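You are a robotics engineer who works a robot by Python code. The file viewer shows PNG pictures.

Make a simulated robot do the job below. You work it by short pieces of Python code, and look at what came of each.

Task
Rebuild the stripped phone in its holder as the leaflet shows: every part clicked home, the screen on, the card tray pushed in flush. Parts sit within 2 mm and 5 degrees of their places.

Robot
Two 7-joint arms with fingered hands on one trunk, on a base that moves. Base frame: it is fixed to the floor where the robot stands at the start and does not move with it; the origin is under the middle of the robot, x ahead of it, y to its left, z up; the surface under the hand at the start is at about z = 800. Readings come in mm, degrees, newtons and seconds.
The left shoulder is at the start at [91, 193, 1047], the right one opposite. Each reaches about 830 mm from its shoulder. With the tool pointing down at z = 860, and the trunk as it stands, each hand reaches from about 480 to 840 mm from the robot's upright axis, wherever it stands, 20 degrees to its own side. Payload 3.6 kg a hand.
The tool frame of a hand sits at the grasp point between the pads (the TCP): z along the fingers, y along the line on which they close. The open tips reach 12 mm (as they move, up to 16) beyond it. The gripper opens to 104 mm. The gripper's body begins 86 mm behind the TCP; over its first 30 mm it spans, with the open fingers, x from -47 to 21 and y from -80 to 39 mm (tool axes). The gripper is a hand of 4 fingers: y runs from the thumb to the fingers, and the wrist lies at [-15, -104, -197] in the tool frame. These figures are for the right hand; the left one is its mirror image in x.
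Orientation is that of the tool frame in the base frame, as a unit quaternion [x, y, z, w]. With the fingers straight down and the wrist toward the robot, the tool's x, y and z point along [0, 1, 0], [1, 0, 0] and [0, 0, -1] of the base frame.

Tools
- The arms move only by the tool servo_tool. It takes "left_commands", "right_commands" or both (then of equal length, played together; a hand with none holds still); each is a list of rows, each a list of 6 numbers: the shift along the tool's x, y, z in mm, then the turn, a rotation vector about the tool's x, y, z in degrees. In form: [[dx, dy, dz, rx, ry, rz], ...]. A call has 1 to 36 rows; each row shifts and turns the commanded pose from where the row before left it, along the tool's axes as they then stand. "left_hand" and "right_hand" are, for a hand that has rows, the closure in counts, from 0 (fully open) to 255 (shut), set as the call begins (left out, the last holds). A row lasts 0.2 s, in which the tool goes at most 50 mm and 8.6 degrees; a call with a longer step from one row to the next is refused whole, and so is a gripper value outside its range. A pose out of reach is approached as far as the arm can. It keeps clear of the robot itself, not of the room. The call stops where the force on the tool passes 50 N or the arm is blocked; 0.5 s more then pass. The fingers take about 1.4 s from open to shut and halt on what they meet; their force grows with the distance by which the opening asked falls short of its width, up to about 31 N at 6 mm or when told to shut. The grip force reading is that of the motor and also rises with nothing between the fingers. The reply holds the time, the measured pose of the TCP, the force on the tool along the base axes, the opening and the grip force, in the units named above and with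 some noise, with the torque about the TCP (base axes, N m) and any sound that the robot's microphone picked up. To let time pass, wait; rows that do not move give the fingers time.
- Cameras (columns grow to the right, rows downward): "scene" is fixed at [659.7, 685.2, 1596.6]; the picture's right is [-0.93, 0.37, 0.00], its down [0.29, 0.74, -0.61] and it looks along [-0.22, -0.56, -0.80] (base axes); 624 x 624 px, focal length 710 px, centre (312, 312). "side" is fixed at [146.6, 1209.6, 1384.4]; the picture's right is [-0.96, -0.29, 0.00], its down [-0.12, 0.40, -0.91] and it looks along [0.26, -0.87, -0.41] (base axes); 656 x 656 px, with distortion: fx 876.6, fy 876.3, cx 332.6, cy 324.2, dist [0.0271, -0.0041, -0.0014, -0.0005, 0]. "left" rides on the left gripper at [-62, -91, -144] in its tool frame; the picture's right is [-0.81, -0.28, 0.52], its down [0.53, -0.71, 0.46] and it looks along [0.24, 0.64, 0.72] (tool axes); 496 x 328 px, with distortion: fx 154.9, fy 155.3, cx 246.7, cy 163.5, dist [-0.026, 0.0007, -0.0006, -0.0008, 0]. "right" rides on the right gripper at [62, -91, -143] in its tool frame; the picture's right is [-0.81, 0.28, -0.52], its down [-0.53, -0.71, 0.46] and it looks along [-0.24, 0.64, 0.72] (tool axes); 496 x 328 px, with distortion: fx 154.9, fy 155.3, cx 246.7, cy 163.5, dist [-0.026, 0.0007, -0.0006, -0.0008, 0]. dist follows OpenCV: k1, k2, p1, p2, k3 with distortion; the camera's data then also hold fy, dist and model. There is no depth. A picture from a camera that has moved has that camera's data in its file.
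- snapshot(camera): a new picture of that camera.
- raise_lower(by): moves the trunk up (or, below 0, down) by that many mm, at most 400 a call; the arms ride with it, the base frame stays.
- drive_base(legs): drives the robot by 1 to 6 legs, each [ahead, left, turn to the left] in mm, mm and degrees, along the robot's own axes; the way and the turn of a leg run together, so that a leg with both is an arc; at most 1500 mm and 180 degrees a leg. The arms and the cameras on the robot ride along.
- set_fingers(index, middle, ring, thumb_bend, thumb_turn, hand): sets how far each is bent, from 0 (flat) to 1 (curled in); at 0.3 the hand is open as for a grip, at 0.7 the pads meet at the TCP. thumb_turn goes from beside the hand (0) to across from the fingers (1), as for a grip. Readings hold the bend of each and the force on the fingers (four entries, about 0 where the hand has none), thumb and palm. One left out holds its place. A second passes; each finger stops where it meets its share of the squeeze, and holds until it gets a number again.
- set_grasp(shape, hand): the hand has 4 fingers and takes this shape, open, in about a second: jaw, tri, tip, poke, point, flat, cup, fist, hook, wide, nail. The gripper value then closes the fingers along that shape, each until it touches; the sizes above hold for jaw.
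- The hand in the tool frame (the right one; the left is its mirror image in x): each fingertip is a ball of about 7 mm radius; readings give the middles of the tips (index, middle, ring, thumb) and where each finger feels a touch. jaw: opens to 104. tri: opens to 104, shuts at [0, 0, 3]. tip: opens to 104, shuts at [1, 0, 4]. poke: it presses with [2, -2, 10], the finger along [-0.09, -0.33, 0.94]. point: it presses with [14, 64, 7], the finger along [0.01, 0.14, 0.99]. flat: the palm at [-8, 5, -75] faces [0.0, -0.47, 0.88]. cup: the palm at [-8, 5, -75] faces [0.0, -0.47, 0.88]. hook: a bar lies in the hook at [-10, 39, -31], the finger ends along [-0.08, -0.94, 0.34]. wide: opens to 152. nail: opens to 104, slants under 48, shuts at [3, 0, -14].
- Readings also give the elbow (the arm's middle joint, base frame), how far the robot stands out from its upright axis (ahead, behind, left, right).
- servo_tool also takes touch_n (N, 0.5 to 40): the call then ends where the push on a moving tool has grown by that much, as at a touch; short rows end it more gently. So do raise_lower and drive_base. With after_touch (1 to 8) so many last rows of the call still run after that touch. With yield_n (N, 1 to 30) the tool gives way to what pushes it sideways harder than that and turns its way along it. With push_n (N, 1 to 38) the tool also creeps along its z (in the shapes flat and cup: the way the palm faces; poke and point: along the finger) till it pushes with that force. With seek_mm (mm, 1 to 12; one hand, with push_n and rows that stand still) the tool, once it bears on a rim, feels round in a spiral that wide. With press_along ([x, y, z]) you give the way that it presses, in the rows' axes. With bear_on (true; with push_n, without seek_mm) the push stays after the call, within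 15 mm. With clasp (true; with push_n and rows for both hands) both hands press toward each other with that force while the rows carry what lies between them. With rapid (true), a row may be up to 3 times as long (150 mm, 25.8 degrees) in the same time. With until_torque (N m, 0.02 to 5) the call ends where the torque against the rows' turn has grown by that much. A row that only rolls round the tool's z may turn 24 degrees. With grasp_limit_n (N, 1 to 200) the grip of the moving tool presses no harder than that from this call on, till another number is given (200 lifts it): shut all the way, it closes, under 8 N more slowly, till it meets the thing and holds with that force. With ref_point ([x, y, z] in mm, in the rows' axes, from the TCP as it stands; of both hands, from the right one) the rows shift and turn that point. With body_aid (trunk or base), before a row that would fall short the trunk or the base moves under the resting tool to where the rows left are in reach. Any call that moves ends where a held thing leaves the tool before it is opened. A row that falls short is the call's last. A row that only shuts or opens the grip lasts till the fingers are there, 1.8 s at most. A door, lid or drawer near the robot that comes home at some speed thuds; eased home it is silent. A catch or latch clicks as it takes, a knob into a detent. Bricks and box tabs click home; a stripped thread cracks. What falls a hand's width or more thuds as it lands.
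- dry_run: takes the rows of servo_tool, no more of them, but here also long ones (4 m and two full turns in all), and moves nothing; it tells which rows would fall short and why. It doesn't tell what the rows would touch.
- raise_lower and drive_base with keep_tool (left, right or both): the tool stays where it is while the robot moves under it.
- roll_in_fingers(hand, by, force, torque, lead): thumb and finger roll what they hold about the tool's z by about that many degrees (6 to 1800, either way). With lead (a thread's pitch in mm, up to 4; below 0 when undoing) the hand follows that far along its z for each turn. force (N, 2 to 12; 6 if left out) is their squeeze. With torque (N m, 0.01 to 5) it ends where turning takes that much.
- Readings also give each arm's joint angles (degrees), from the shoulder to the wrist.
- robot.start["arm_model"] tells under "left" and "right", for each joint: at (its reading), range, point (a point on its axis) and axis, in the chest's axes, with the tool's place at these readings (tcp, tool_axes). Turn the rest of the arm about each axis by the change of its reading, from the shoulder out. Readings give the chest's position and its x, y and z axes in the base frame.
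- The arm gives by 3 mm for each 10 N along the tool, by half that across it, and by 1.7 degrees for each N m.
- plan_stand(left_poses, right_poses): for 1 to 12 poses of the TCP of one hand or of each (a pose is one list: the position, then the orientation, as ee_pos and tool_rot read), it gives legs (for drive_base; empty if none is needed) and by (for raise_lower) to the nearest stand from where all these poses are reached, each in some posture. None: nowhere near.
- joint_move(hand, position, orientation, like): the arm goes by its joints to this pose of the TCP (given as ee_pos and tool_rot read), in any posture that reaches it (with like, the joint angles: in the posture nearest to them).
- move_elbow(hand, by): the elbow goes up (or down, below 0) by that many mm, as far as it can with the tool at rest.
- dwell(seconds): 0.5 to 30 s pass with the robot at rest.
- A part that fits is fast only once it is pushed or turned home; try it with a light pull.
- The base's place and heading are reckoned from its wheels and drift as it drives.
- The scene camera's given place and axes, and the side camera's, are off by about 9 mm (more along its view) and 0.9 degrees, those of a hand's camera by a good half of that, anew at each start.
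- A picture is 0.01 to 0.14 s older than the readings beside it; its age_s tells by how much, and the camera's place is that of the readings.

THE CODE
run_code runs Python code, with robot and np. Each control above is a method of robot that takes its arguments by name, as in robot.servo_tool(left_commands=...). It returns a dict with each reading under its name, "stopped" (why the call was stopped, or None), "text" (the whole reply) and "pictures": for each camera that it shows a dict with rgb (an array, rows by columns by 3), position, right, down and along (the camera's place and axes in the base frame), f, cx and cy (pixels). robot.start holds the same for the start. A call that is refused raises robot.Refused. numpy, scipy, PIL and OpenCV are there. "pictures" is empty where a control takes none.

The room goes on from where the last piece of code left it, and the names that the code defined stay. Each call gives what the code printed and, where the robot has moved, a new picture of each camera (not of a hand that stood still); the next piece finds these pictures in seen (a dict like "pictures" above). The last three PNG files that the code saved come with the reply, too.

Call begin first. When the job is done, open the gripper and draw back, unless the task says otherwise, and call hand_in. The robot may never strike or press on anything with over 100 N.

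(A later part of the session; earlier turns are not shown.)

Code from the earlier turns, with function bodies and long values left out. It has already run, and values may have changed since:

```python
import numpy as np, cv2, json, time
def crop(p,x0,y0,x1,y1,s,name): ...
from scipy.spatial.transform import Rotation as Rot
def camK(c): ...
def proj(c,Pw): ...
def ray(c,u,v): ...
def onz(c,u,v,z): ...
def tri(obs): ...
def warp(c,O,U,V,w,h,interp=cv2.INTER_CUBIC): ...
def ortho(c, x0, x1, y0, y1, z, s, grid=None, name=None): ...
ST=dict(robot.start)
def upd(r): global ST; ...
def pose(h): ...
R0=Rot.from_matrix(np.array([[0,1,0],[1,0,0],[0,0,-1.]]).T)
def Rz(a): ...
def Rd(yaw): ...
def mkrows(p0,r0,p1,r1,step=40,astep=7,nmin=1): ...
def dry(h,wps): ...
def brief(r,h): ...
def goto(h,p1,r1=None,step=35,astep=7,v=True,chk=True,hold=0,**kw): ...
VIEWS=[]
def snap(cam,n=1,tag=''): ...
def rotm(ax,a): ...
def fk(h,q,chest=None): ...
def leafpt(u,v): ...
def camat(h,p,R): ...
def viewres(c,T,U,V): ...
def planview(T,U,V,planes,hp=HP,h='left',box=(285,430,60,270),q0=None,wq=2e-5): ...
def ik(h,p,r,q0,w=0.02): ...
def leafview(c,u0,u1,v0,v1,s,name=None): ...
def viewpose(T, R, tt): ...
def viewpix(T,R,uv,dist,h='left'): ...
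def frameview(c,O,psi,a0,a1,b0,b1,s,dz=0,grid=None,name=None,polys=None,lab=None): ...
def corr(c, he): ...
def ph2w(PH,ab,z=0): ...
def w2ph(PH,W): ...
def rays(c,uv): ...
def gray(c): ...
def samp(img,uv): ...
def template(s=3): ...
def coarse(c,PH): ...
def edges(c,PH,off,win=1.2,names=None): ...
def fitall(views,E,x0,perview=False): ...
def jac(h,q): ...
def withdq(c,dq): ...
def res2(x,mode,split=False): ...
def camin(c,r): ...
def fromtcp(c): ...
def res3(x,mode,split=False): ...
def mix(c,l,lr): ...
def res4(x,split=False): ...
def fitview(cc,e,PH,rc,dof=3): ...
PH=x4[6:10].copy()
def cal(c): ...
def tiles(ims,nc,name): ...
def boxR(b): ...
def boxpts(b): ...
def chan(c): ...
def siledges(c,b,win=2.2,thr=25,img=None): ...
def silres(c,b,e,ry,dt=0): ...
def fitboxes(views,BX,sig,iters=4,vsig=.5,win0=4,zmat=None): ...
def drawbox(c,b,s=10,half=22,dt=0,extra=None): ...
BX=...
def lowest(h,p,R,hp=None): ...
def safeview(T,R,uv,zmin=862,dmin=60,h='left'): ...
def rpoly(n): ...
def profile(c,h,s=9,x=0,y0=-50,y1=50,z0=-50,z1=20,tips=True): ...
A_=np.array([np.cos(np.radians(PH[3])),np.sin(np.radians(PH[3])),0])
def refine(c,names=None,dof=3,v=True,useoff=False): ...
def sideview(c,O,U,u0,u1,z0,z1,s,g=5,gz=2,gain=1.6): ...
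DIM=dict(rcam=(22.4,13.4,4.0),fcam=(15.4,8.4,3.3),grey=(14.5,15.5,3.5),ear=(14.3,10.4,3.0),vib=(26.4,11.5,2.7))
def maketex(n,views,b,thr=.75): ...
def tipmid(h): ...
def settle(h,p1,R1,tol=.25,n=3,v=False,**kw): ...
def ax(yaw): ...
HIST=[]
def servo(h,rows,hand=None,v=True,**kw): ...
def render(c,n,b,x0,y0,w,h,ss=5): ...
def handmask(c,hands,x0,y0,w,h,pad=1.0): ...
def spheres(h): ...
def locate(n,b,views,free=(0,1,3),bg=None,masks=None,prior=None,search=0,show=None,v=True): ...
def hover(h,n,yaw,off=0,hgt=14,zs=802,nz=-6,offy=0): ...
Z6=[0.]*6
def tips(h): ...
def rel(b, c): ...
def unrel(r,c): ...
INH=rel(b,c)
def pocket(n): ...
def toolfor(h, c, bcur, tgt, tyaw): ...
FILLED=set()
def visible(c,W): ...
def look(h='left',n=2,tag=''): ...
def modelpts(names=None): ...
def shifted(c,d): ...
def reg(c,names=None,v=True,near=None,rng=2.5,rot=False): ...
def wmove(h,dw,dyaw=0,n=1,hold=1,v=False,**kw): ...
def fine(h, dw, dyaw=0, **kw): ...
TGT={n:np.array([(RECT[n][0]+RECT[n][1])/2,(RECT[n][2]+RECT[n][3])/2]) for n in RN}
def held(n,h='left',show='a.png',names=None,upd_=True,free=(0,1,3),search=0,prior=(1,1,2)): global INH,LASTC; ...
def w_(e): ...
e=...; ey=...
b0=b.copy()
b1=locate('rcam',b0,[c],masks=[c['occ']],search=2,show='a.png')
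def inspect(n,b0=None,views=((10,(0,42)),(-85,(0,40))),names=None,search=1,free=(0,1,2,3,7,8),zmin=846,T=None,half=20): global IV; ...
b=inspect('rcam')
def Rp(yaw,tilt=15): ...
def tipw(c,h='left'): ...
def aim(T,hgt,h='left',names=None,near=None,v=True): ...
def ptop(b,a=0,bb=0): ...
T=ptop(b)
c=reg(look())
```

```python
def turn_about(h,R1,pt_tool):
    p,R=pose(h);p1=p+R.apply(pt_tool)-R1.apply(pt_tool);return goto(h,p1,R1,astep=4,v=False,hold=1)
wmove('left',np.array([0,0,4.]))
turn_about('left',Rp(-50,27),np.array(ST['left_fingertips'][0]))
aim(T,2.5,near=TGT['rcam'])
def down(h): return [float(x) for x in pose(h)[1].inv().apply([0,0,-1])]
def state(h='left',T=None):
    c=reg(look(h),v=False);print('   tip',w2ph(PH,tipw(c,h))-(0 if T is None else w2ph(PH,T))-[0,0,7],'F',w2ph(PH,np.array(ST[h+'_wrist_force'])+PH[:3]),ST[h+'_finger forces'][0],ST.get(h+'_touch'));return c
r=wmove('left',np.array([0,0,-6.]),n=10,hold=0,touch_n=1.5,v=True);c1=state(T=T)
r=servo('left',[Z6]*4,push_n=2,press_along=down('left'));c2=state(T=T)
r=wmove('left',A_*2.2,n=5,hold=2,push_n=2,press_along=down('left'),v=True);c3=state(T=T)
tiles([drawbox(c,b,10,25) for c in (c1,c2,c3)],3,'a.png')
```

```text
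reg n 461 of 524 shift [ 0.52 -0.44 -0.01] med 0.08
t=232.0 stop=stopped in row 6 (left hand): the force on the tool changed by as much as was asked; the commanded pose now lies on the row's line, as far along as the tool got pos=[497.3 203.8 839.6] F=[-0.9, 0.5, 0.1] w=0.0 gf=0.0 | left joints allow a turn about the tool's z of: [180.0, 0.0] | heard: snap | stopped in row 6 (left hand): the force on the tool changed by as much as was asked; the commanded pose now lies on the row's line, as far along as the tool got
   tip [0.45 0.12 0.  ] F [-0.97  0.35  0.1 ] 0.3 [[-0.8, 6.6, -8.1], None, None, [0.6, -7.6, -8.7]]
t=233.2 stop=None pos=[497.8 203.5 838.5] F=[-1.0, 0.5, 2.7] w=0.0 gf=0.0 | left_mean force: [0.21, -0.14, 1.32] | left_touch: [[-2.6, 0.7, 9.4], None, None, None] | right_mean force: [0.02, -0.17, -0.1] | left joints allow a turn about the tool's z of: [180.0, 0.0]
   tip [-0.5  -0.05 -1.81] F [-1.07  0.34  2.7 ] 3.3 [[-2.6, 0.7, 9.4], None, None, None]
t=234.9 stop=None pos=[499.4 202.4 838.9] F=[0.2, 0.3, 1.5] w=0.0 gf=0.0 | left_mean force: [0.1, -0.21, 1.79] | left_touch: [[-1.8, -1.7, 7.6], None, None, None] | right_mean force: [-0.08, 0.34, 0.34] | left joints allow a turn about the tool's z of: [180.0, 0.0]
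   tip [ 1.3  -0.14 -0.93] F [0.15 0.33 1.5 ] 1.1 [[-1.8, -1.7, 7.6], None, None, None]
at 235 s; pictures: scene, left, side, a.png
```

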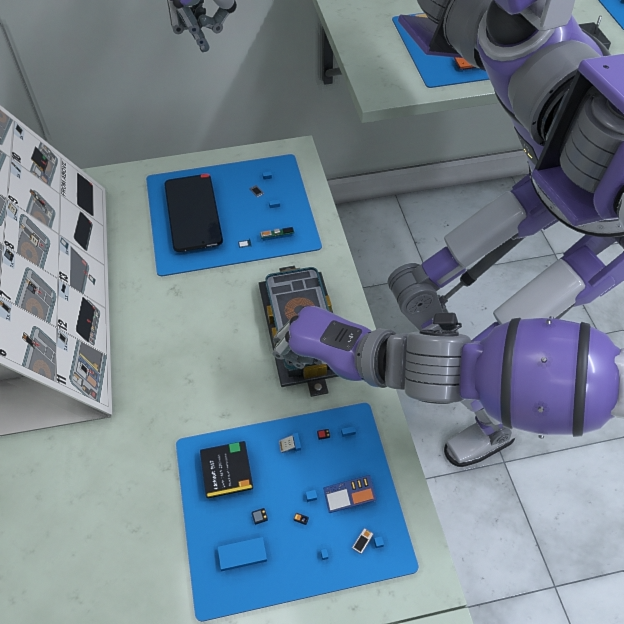

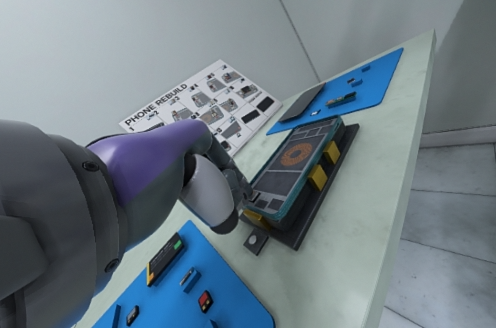

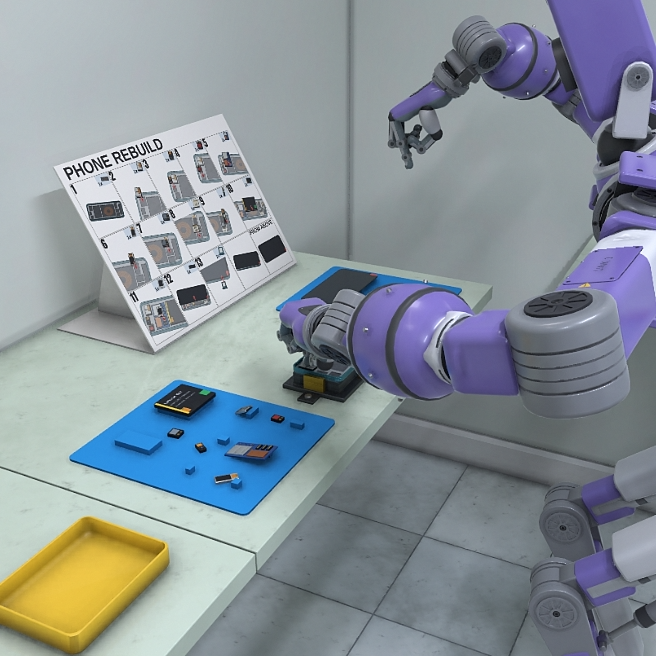

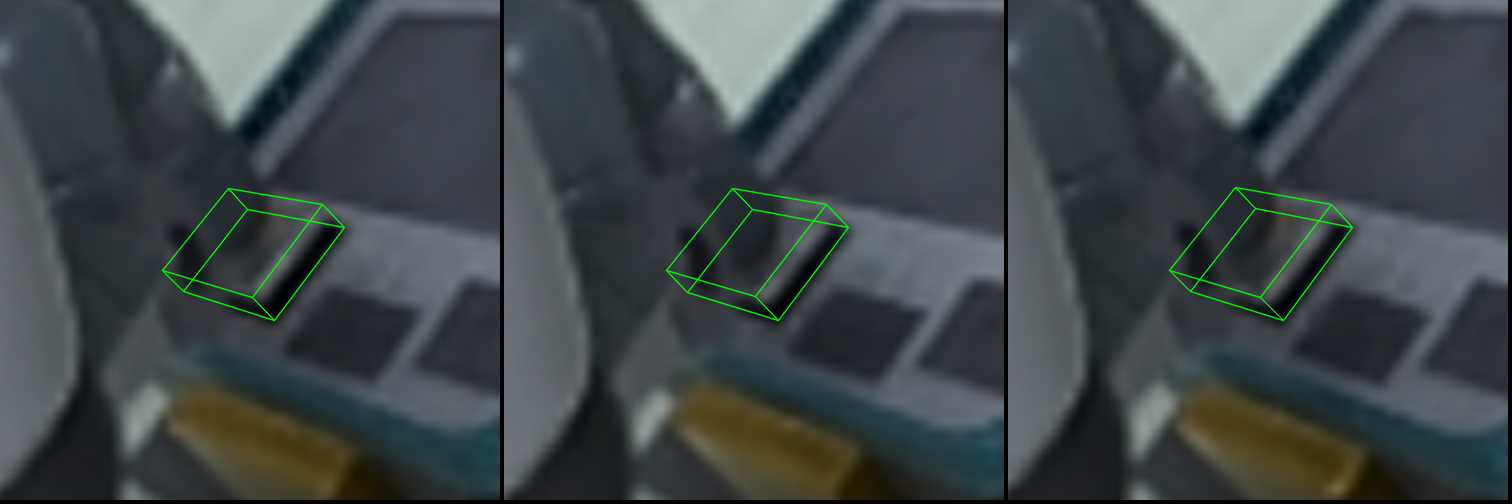

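```python
def servo(h,rows,hand=None,v=True,**kw):
    a={h+'_commands':rows}
    if hand is not None: a[h+'_hand']=int(hand)
    r=upd(robot.servo_tool(**a,**kw));HIST.append((h,rows,hand,kw,{k:x for k,x in r.items() if k!='pictures'}))
    if h+'_touch' not in r: ST[h+'_touch']=None
    if v or r['stopped'] or 'heard' in r: print(brief(r,h))
    return r
def brief(r,h):
    s=f"t={r['time']} pos={r[h+'_ee_pos']} F={r[h+'_wrist_force']} w={r[h+'_width']} gf={r[h+'_grasp_force']}"
    if h+'_mean force' in r: s+=f" meanF={r[h+'_mean force']}"
    if r['stopped']: s+=' STOP: '+r['stopped'][:110]
    for k in r:
        if k not in robot.start and k!='pictures' and 'mean force' not in k and 'joints allow' not in k and not k.startswith('stopped in'): s+=f" | {k}: {r[k]}"
    return s
r=servo('left',[Z6]*6,push_n=5,press_along=down('left'));print(ST['left_elbow'])
wmove('left',np.array([0,0,35.]),n=4)
FILLED.add('rcam')
b=inspect('rcam',views=((-85,(0,40)),(0,(0,42))))
```

```text
t=236.3 pos=[499.7, 202.1, 838.4] F=[0.4, -0.6, 3.9] w=0.0 gf=0.0 meanF=[-0.13, 0.07, 3.93] | left_touch: [[-2.9, 0.6, 9.2], None, None, None]
[156.7, 498.5, 1045.3]
reg n 433 of 434 shift [0.3  0.14 0.32] med 0.03
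reg n 128 of 128 shift [-0.67 -0.43  0.37] med 0.06
rcam in phone: err a,b,z [-0.08 -0.15 -0.69] yaw -1.93 pitch,roll [ 0.45 -1.15]
at 243 s; pictures: scene, left, side, a.png, b.png
```

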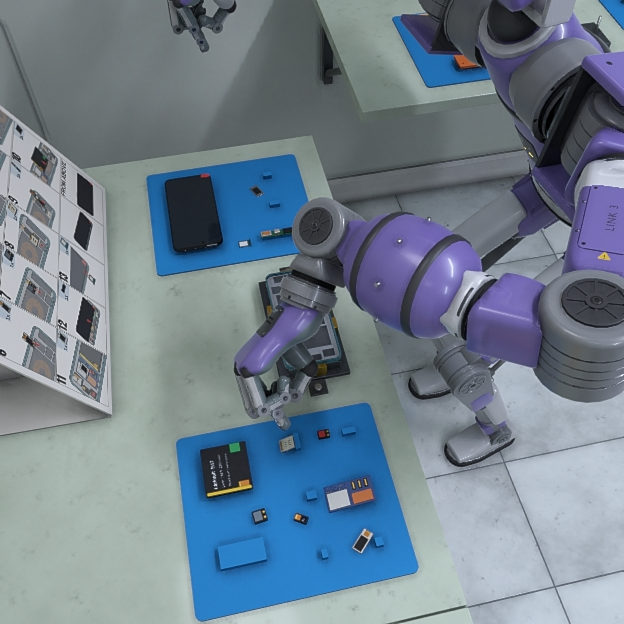

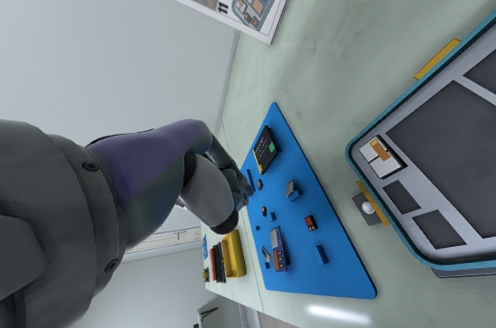

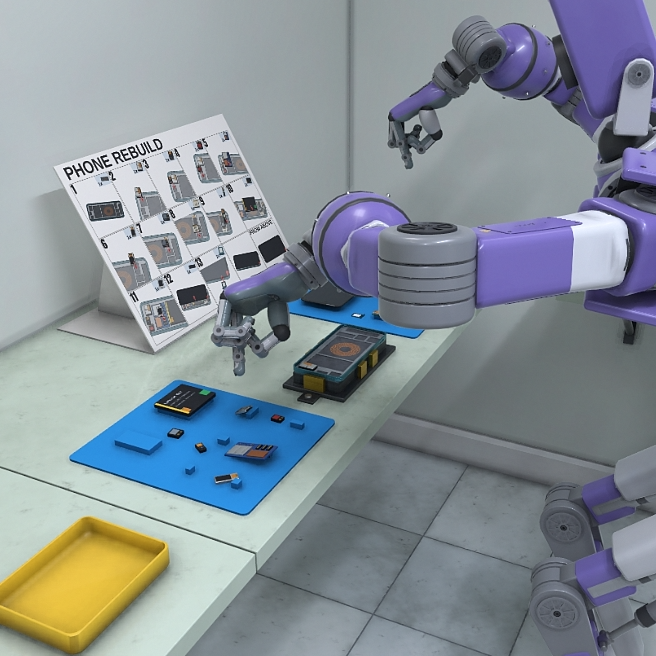

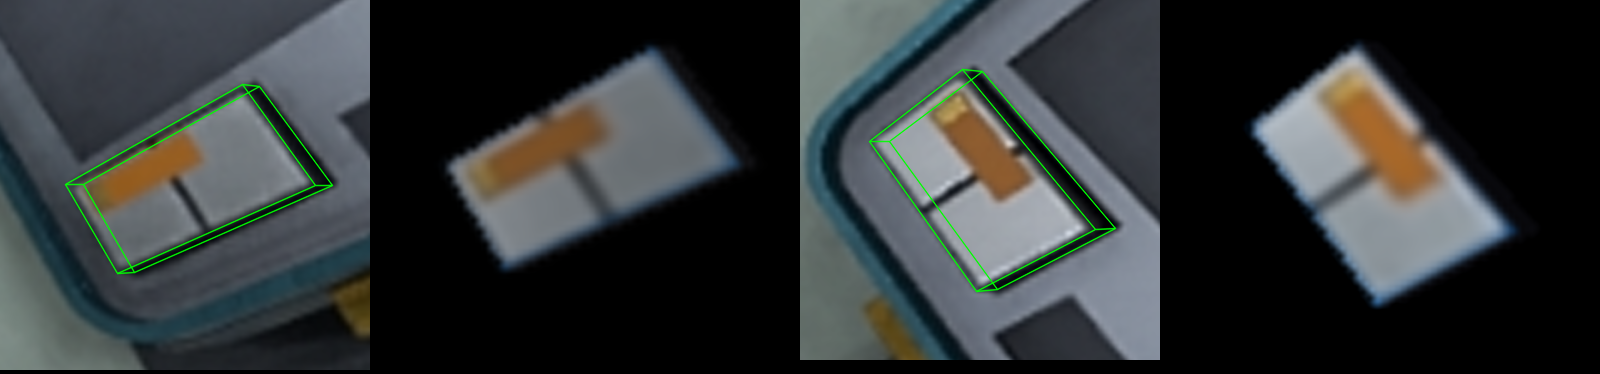

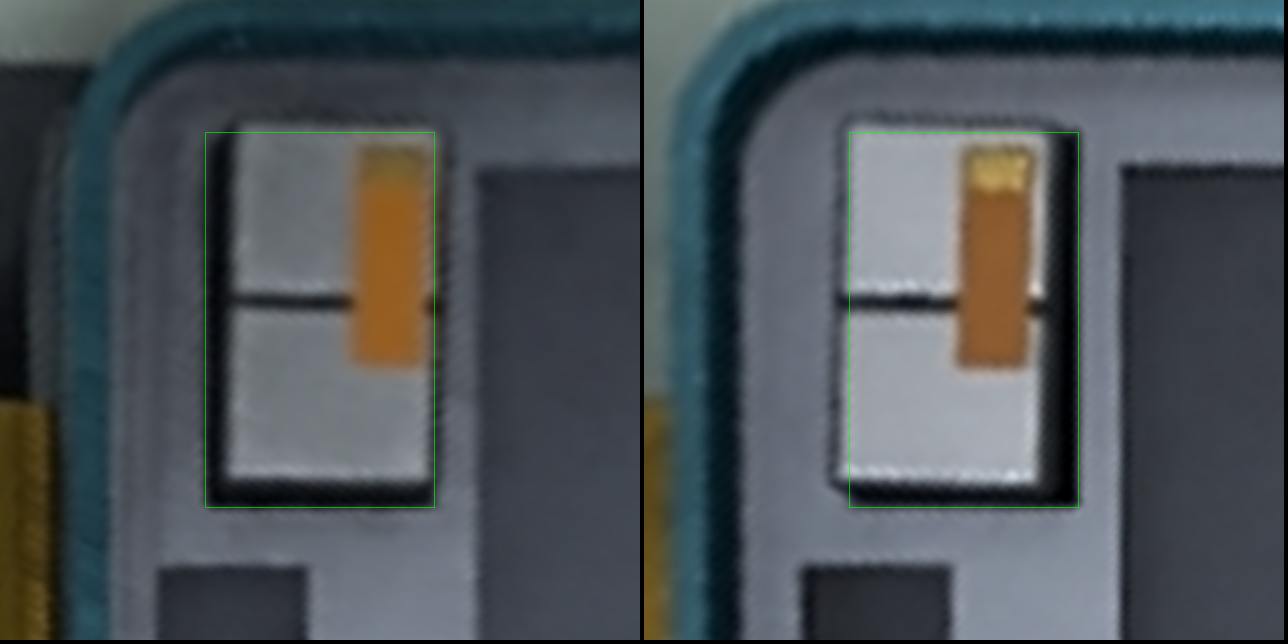

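```python
def setclose(h,hv):
    servo(h,[Z6],hand=hv,v=False);upd(robot.dwell(seconds=.6))
def hvfor(gap): return int(round(255-(gap-7.5)/0.41))   # gap between the nails
def approach(n,yaw,gap,h='left',zs=802,off=(0,0),hgt=9,search=2):
    if ST[h+'_shape']!='nail': upd(robot.set_grasp(shape='nail',hand=h))
    setclose(h,hvfor(gap))
    b=BX[n];R=Rd(yaw);m=tipmid(h);G=b[:3]+R.apply([off[0],off[1],0]);G[2]=zs
    p=G-R.apply([m[0],m[1],-6])+[0,0,hgt]
    goto(h,p+[0,0,45],R,step=30,v=False);goto(h,p+[0,0,2],R,step=12,v=False,hold=1)
    return center(n,h,zs,off,hgt,search)
def center(n,h='left',zs=802,off=(0,0),hgt=9,search=1,free=(0,1,3)):
    c=look(h,3);b=locate(n,BX[n],[c],bg=True,masks=[c['occ']],search=search,show='a.png',free=free)
    p,R=pose(h);m=tipmid(h);G=b[:3]+R.apply([off[0],off[1],0]);G[2]=zs+hgt
    d=G-(c['tcp']+R.apply([m[0],m[1],-6]));print('moved since survey',b[:2]-BX[n][:2],round(b[3]-BX[n][3],1),'hand off by',d,tips(h))
    return b,d
goto('left',[560,370,900],Rd(-30),v=False)
b,d=approach('fcam',BX['fcam'][3],23.5)
```

```text
fcam -> [568.42 396.3  802.01 -41.48] [0. 0.] rms [6.8]
moved since survey [-1.    0.09] 0.8 hand off by [-0.82  0.74 -1.72] idx [ -3.5  15.3 -13.7] th [ -1.8 -15.6 -14.2] ff [0.0, 0.0, 0.1, 0.0, 0.0, 0.0]
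at 251 s; pictures: scene, left, side, a.png
```

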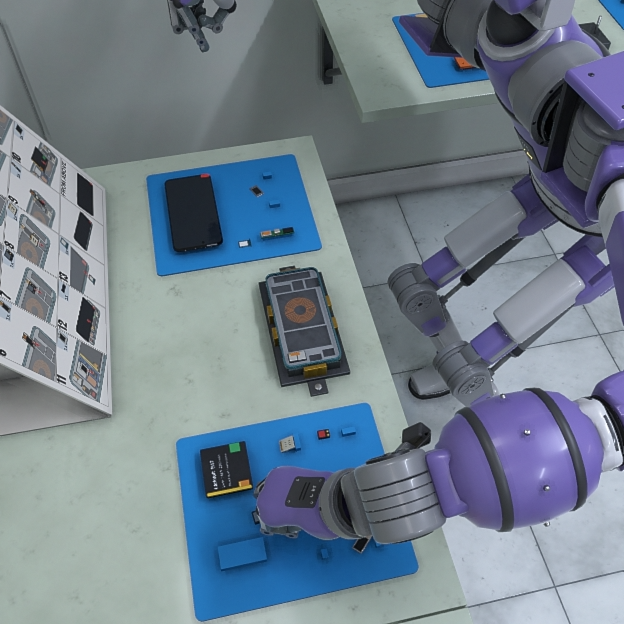

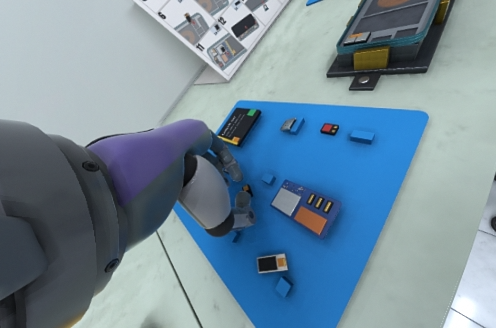

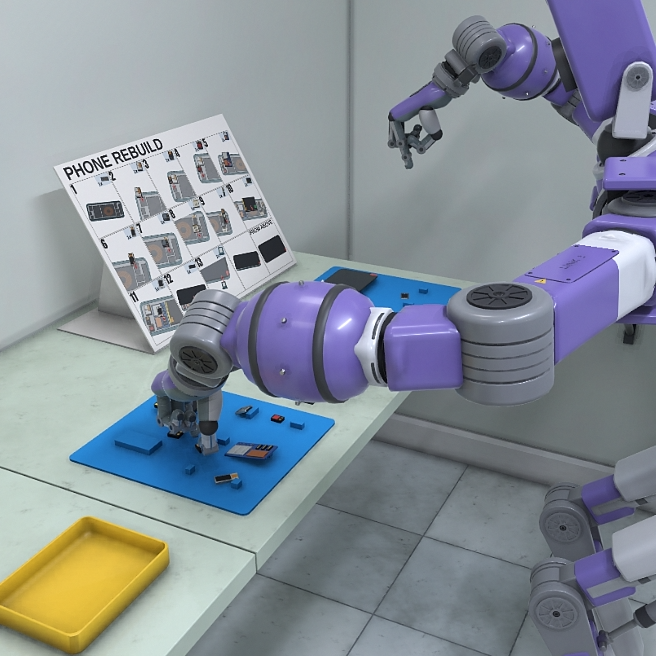

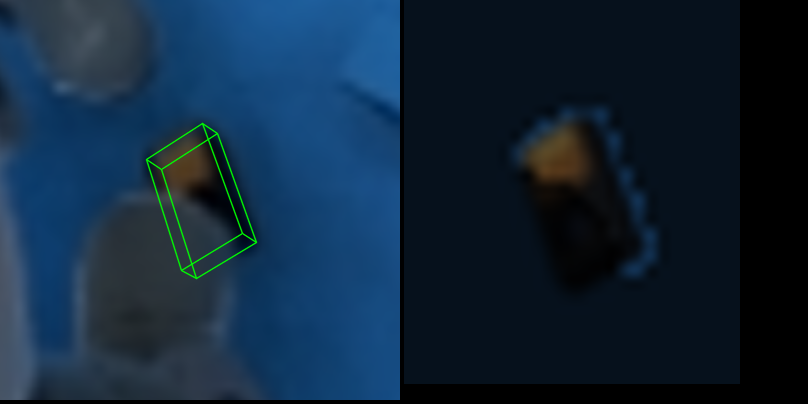

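```python
def grab(n,d,h='left',hgt=9,push=3,lim=5,lift=True):
    global INH
    wmove(h,np.array([d[0],d[1],d[2]-(hgt-5)]),n=2)
    wmove(h,np.array([0,0,-3.]),n=2,hold=0)
    r=servo(h,[Z6]*7,push_n=push);print(tips(h))
    c=look(h,2);b=locate(n,BX[n],[c],bg=True,masks=[c['occ']],search=1);print('part in tool',pose(h)[1].inv().apply(b[:3]-c['tcp']))
    r=servo(h,[Z6]*6,hand=255,push_n=push,grasp_limit_n=lim);print(tips(h))
    c=look(h,3);b=locate(n,b,[c],bg=True,masks=[c['occ']],search=2);INH=rel(b,c);print('part in tool',pose(h)[1].inv().apply(b[:3]-c['tcp']))
    if lift:
        wmove(h,np.array([0,0,28.]),n=4,v=True);print(tips(h))
        c=look(h,3);b0=unrel(INH,c);b=locate(n,b0,[c],masks=[c['occ']],show='a.png',prior=(1,1,2));print('change in hand',b[:4]-b0[:4]);INH=rel(b,c)
        print('part in tool',pose(h)[1].inv().apply(b[:3]-c['tcp']),'yaw rel',((b[3]-(pose(h)[1]*R0.inv()).as_euler('ZYX',degrees=True)[0])+180)%360-180)
    return b,c
b,c=grab('fcam',d)
```

```text
t=254.0 pos=[572.3, 398.1, 796.6] F=[0.9, -0.9, 3.3] w=16.1 gf=0.0 meanF=[0.21, 0.02, 1.94] | left_touch: [[-6.2, 11.2, -7.6], None, None, [-2.0, -16.3, -7.3]]
idx [ -3.2  14.9 -13.2] th [ -1.8 -15.6 -14.2] ff [3.4, 0.0, 0.0, 0.0, 0.5, 0.0]
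fcam -> [570.21 395.73 802.01 -41.37] [0. 0.] rms [6.8]
part in tool [-2.97 -0.3  -5.68]
t=255.5 pos=[572.3, 398.2, 796.3] F=[-0.1, -0.6, 3.4] w=12.4 gf=5.0 meanF=[1.19, -0.76, 3.22] | left_touch: [[-3.8, 10.8, -7.9], None, None, [-0.2, -7.7, -9.6]]
idx [ -3.2  12.6 -14.4] th [ -2.4 -13.7 -14.4] ff [8.4, 0.0, 0.1, 0.0, 5.1, 0.1]
fcam -> [569.58 395.42 802.01 -39.89] [0. 0.] rms [5.8]
part in tool [-3.66 -0.65 -5.86]
t=256.8 pos=[570.5, 397.1, 822.3] F=[0.7, 0.2, 0.5] w=11.3 gf=4.8 | left_touch: [[-1.7, 6.4, -9.0], None, None, [0.5, -9.1, -8.0]]
idx [ -2.4  12.5 -13.7] th [ -2.4 -13.7 -14.4] ff [3.8, 0.0, 0.1, 0.0, 3.7, 0.1]
fcam -> [566.71 395.27 828.02 -39.51] [ 0.16 -0.04] rms [10.6]
change in hand [-1.3   0.13  0.    0.42]
part in tool [-4.39 -1.72 -5.86] yaw rel 2.481875139541785
at 257 s; pictures: scene, left, side, a.png
```

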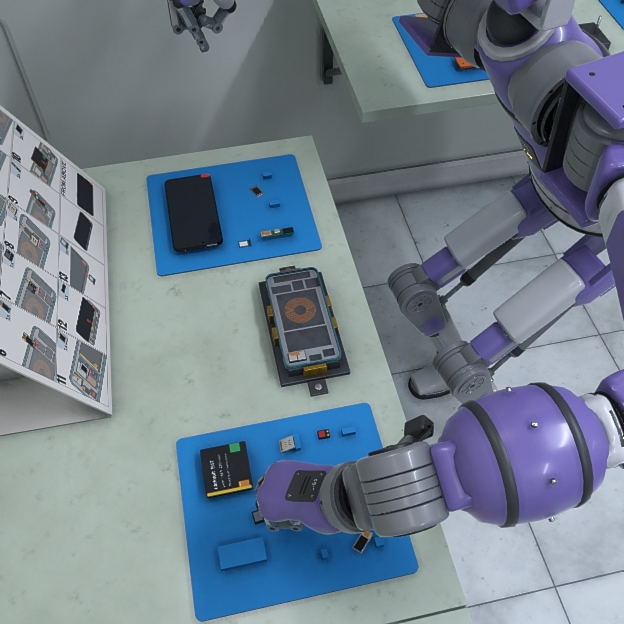

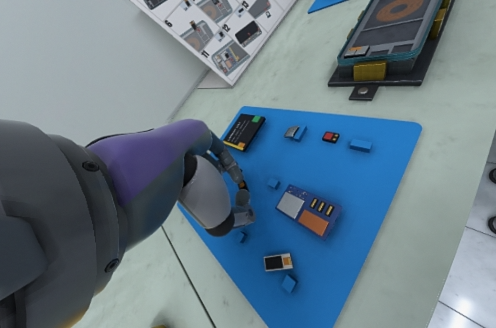

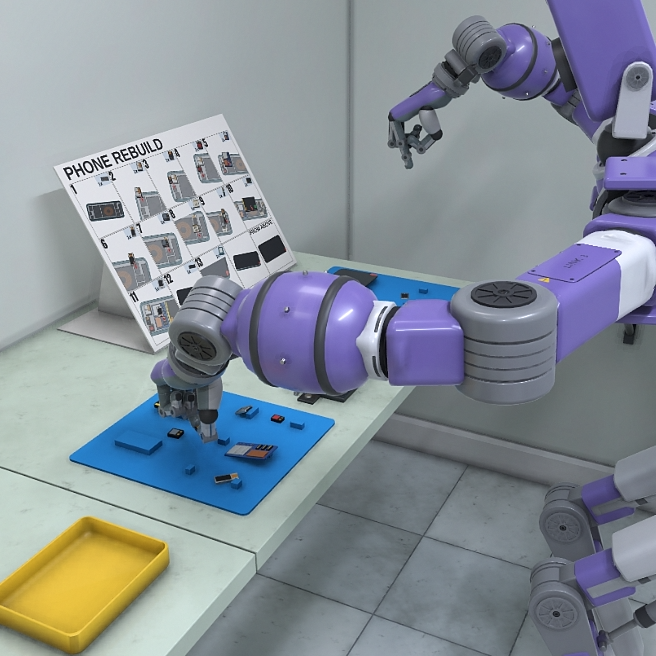

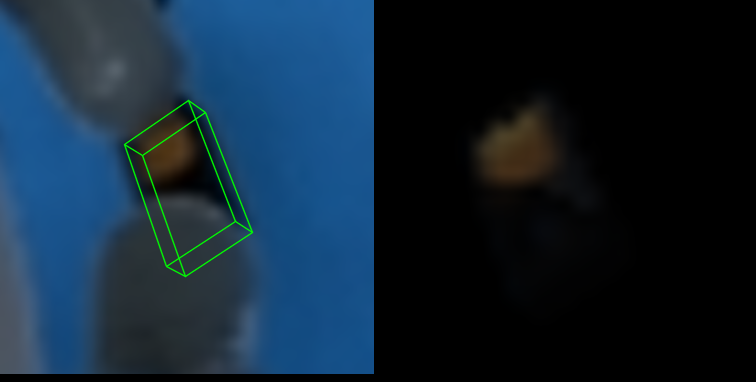

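```python
def intool(b,c,h='left'): return pose(h)[1].inv().apply(b[:3]-c['tcp'])
b1=locate('fcam',b,[c],bg=True,masks=[c['occ']],show='a.png');print(intool(b1,c))
b2=locate('fcam',b1,[c],masks=[c['occ']]);print(intool(b2,c))
prev=VIEWS[-2]
tiles([np.clip(cv2.resize(v['rgbf'][170:215,225:270],None,fx=15,fy=15,interpolation=cv2.INTER_CUBIC)*1.8,0,255).astype(np.uint8) for v in (VIEWS[-3],VIEWS[-2],VIEWS[-1])],3,'b.png')
```

```text
fcam -> [567.38 395.42 828.02 -40.04] [ 0.16 -0.04] rms [8.5]
[-3.83 -1.32 -5.86]
fcam -> [566.25 394.59 828.02 -26.57] [ 0.16 -0.04] rms [20.7]
[-5.2  -1.6  -5.87]
at 257 s; pictures: a.png
```

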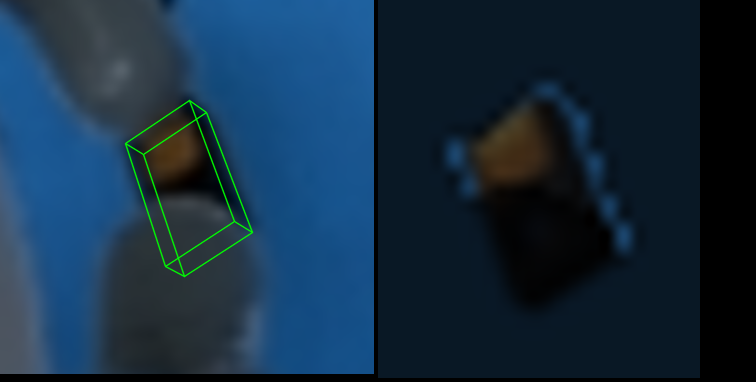

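```python
def alongray(b,c,dz):
    b=b.copy();v=b[:3]-c['position'];b[:3]+=v*dz/v[2];return b
b1=alongray(b1,c,-.7);b1[7:]=0;INH=rel(b1,c);print(intool(b1,c))
def herr(n,h='left',names=None,show='a.png',v=True,gain=1.5):
    global LASTC
    c=reg(look(h,2),names,near=TGT[n],v=False);LASTC=c;b=unrel(INH,c)
    e=w2ph(PH,b[:3])-np.r_[TGT[n],0];ey=(b[3]-PH[3]+180)%360-180
    if v: print(n,'err a,b,z',e,'yaw',round(ey,2),'tilt',b[7:])
    if show:
        cc=dict(c);cc['rgb']=np.clip(c['rgbf']*gain,0,255).astype(np.uint8);hf=int(max(22,max(b[4:6])*.7));tiles([drawbox(cc,b,int(300/hf),hf),drawbox(cc,b*[1,1,1,1,1e-3,1e-3,1e-3,1,1],int(300/hf),hf)],2,show)
    return e,ey,b
def carry(n,b,c,h='left',hgt=22,via=None):
    p1,R1=toolfor(h,c,b,ph2w(PH,TGT[n],hgt),PH[3]);print('to',p1,(R1*R0.inv()).as_euler('ZYX',degrees=True))
    p=pose(h)[0];goto(h,[p[0],p[1],865],v=False,step=20)
    for w in via or []: goto(h,*w,step=25,astep=6,v=False)
    goto(h,[p1[0],p1[1],max(p1[2],862)],R1,step=25,astep=6,v=False);goto(h,p1,R1,step=15,hold=1);print(tips(h))
def steer(n,z,h='left',tol=.3,it=4,names=None,bias=(0,0)):
    for i in range(it):
        e,ey,b=herr(n,h,names)
        d=-np.array([e[0]-bias[0],e[1]-bias[1],e[2]-z])
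        if np.hypot(*d[:2])<tol and abs(d[2])<.6 and abs(ey)<.5: return e,ey,b
        dy=-ey if abs(ey)>.3 else 0
        lever=b[:3]-LASTC['tcp'];fine(h,w_(d)-(Rz(dy).apply(lever)-lever),dy)
    return herr(n,h,names)
def touchdown(h='left',dist=6,f=1.0):
    n=int(dist/.6);r=wmove(h,np.array([0,0,-dist*1.]),n=n,hold=0,touch_n=f,v=True);print(tips(h));return r
carry('fcam',b1,c)
steer('fcam',7,it=2)
touchdown();e,ey,b=herr('fcam')
```

```text
[-3.52 -0.84 -5.16]
to [477.41 212.05 842.66] [-10.97  -0.2    0.16]
t=260.9 pos=[477.9, 212.7, 842.6] F=[-0.5, 0.3, -0.4] w=11.3 gf=4.9 | left_touch: [[0.0, 6.9, -7.9], None, None, [0.3, -9.4, -7.9]]
idx [ -2.4  12.5 -13.7] th [ -2.4 -13.7 -14.4] ff [3.7, 0.0, 0.0, 0.1, 3.7, 0.0]
fcam err a,b,z [-0.27  0.56 22.16] yaw -0.3 tilt [0.13 0.08]
fcam err a,b,z [0.09 0.53 7.17] yaw 0.26 tilt [0.19 0.03]
fcam err a,b,z [-0.09 -0.48  6.2 ] yaw 0.25 tilt [0.05 0.03]
t=265.1 pos=[476.9, 212.8, 824.2] F=[-0.5, 0.0, 0.2] w=11.2 gf=5.3 STOP: stopped in row 8 (left hand): the force on the tool changed by as much as was asked; the commanded pose now li | left_touch: [[-1.7, 8.0, -8.4], None, None, [-0.8, -9.3, -8.1]]
idx [ -2.7  12.3 -12.7] th [ -2.4 -13.7 -14.4] ff [4.2, 0.0, 0.0, 0.0, 4.0, 0.0]
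fcam err a,b,z [-0.59  0.13  3.38] yaw 0.27 tilt [0.06 0.03]
at 265 s; pictures: scene, left, side, a.png
```

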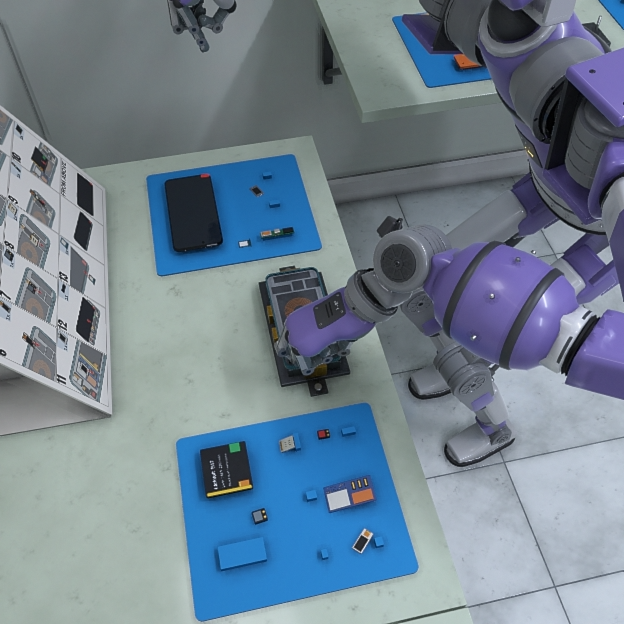

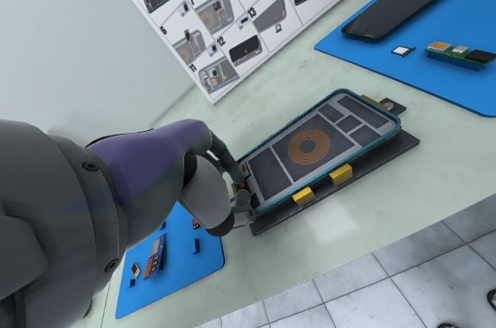

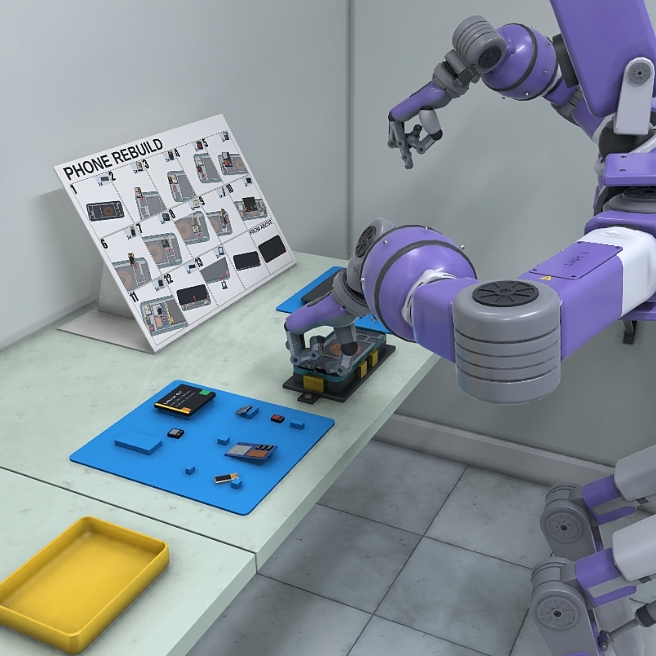

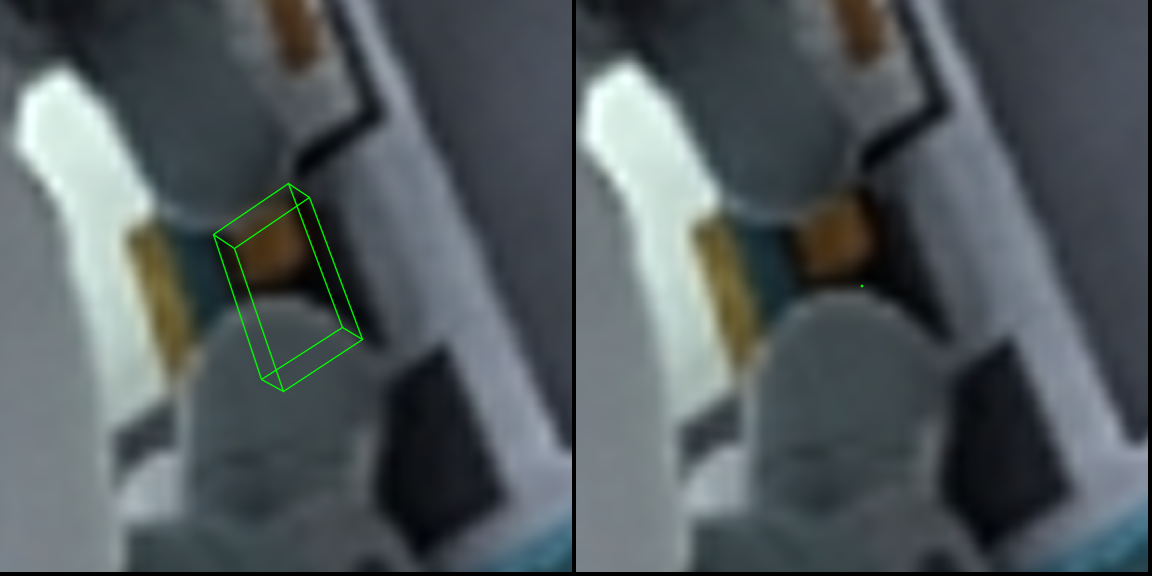

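```python
def release(n,hv,h='left'):
    r=servo(h,[Z6]*3,hand=hv);print(tips(h))
    wmove(h,np.array([0,0,8.]),n=2,hold=0);wmove(h,np.array([0,0,35.]),n=2,hold=0)
steer('fcam',3.7,tol=.25)
release('fcam',hvfor(24))
FILLED.add('fcam')
b=inspect('fcam',views=((0,(0,42)),(-85,(0,40))),half=14)
```

```text
fcam err a,b,z [-0.59  0.13  3.38] yaw 0.27 tilt [0.06 0.03]
fcam err a,b,z [0.43 0.03 4.42] yaw 0.26 tilt [0.05 0.03]
fcam err a,b,z [-0.53  0.14  3.44] yaw 0.25 tilt [0.04 0.02]
fcam err a,b,z [ 0.73 -0.84  3.21] yaw 0.25 tilt [0.04 0.02]
fcam err a,b,z [-0.43  0.94  3.3 ] yaw 0.26 tilt [0.05 0.04]
t=270.2 pos=[476.9, 214.3, 823.7] F=[-0.1, 0.2, -0.1] w=15.4 gf=0.0 meanF=[0.22, -0.09, 0.0]
idx [ -2.8  14.4 -13.4] th [ -3.  -16.1 -14.8] ff [0.2, 0.0, 0.1, 0.0, 0.1, 0.0]
reg n 139 of 139 shift [-1.02  0.19  1.11] med 0.04
reg n 457 of 465 shift [ 0.06 -1.1   0.81] med 0.03
fcam in phone: err a,b,z [-1.54  1.14  0.77] yaw -2.61 pitch,roll [4.61 5.28]
at 278 s; pictures: scene, left, side, a.png, b.png
```

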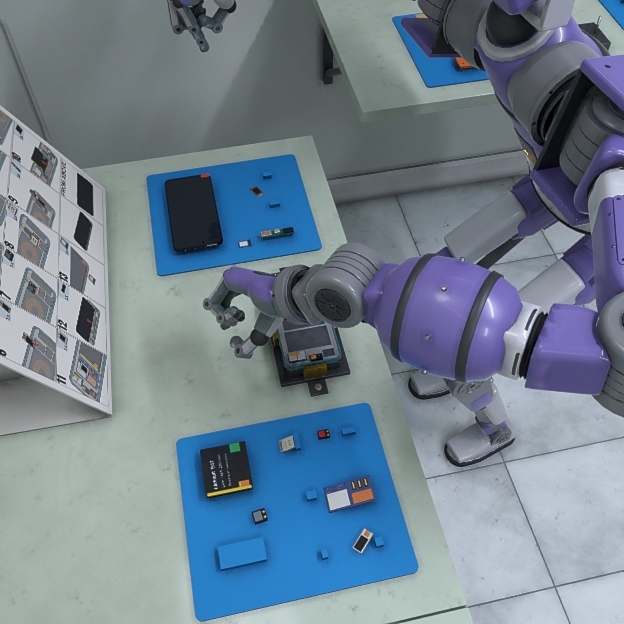

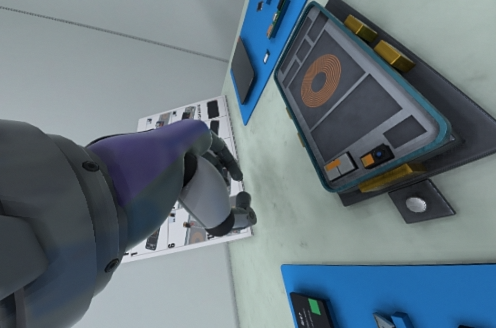

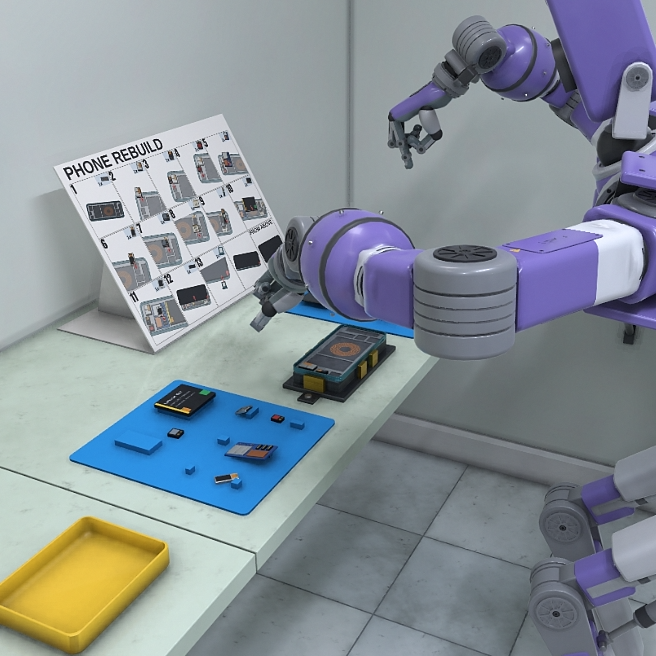

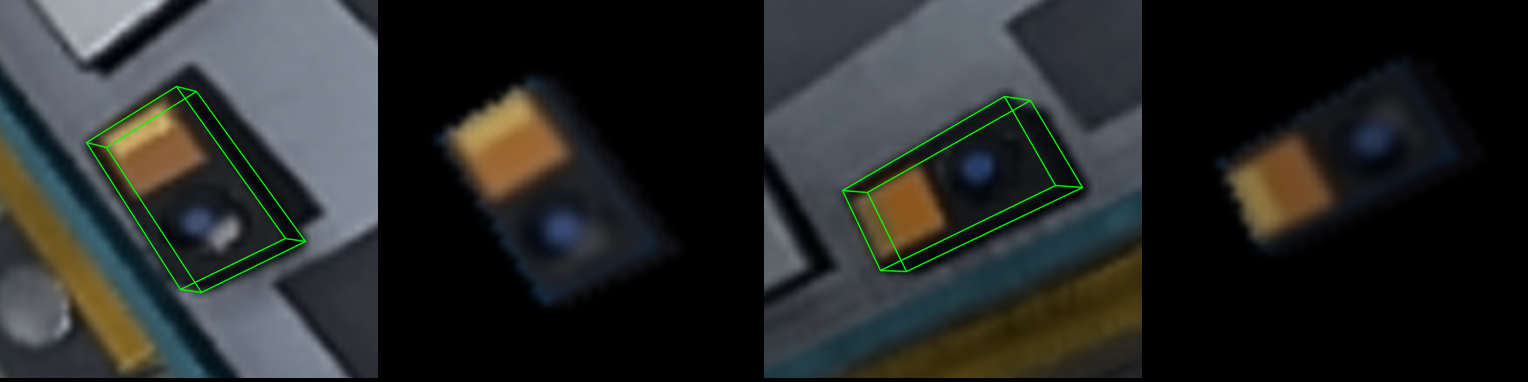

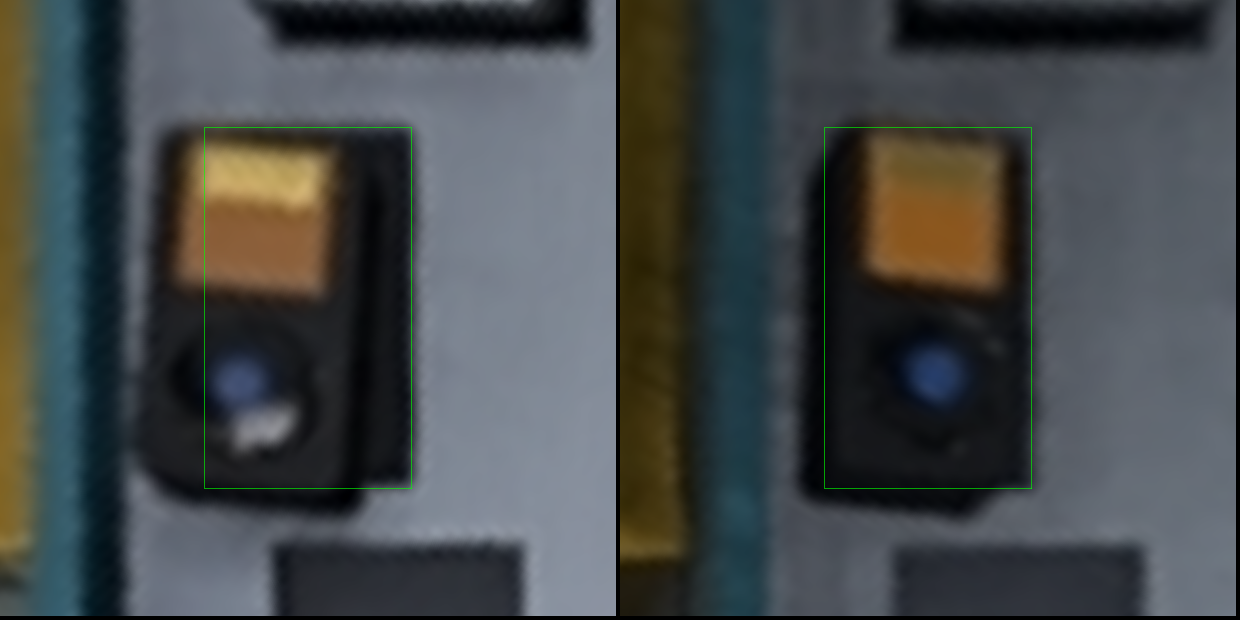

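```python
def heard(k0): return [(x[4]['time'],x[4]['heard']) for x in HIST[k0:] if 'heard' in x[4]]
def topoke(T,yaw=-45,tilt=27,h='left',near=None,names=None):
    R=Rp(yaw,tilt);p=pose(h)[0]
    if p[2]<865: wmove(h,np.array([0,0,868-p[2]]),n=2,hold=0)
    goto(h,np.array(T)+[0,0,45],R,v=False)
    if ST[h+'_shape']!='poke': upd(robot.set_grasp(shape='poke',hand=h));upd(robot.dwell(seconds=.6))
    aim(T,10,h,names,near,v=False);aim(T,2.5,h,names,near,v=False)
def press(n,b,h='left',drag=True,yaw=-45,tilt=27,at=(0,0),names=None,final=9):
    k0=len(HIST);T=ptop(b,*at);topoke(T,yaw,tilt,h,TGT[n],names)
    wmove(h,np.array([0,0,-6.]),n=10,hold=0,touch_n=1.5,v=True);state(h,T)
    if not heard(k0):
        servo(h,[Z6]*4,push_n=2,press_along=down(h));state(h,T)
    if not heard(k0) and drag:
        d=ph2w(PH,TGT[n])-b[:3];d[2]=0;d*=1+.6/np.linalg.norm(d)
        wmove(h,d,n=5,hold=2,push_n=2,press_along=down(h),v=True);state(h,T)
    if not heard(k0):
        servo(h,[Z6]*6,push_n=5,press_along=down(h));state(h,T)
    if heard(k0) and final: servo(h,[Z6]*7,push_n=final,press_along=down(h))
    print('HEARD',heard(k0));wmove(h,np.array([0,0,6.]),n=2,hold=0);wmove(h,np.array([0,0,32.]),n=2,hold=0)
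    return heard(k0)
press('fcam',b)
b=inspect('fcam',views=((-85,(0,40)),(0,(0,42))),half=14)
```

```text
t=286.6 pos=[475.5, 211.6, 838.6] F=[0.8, 0.2, 1.1] w=0.1 gf=0.1 STOP: stopped in row 8 (left hand): the force on the tool changed by as much as was asked; the commanded pose now li | left_touch: [[-2.2, -3.0, 7.8], None, None, None]
   tip [ 0.85 -0.35  0.13] F [0.76 0.32 1.1 ] 1.0 [[-2.2, -3.0, 7.8], None, None, None]
t=287.5 pos=[475.4, 211.5, 838.2] F=[-1.0, 0.1, 1.7] w=0.1 gf=0.0 meanF=[-0.1, 0.22, 1.52] | left_touch: [[-2.5, -1.3, 8.4], None, None, None]
   tip [ 0.89 -0.39 -0.34] F [-1.   -0.06  1.7 ] 1.8 [[-2.5, -1.3, 8.4], None, None, None]
t=289.4 pos=[477.7, 211.9, 838.6] F=[0.0, -0.5, 2.2] w=0.1 gf=0.1 meanF=[-0.61, -0.14, 1.91] | left_touch: [[-1.9, -3.6, 7.2], None, None, None]
   tip [ 1.66 -1.49 -0.84] F [ 0.08 -0.49  2.2 ] 2.2 [[-1.9, -3.6, 7.2], None, None, None]
t=291.1 pos=[476.5, 210.6, 838.1] F=[-2.2, 0.0, 4.0] w=0.1 gf=0.0 meanF=[-0.52, 0.21, 4.13] | left_touch: [[-2.2, -3.2, 7.3], None, None, None]
   tip [ 2.19 -1.48 -1.32] F [-2.17 -0.34  4.  ] 4.3 [[-2.2, -3.2, 7.3], None, None, None]
HEARD []
reg n 451 of 465 shift [-0.19  0.15  0.42] med 0.04
reg n 137 of 137 shift [-0.57  0.18  0.29] med 0.04
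fcam in phone: err a,b,z [-1.09  1.04  0.86] yaw -3.21 pitch,roll [6.64 9.11]
at 298 s; pictures: scene, left, side, a.png, b.png
```

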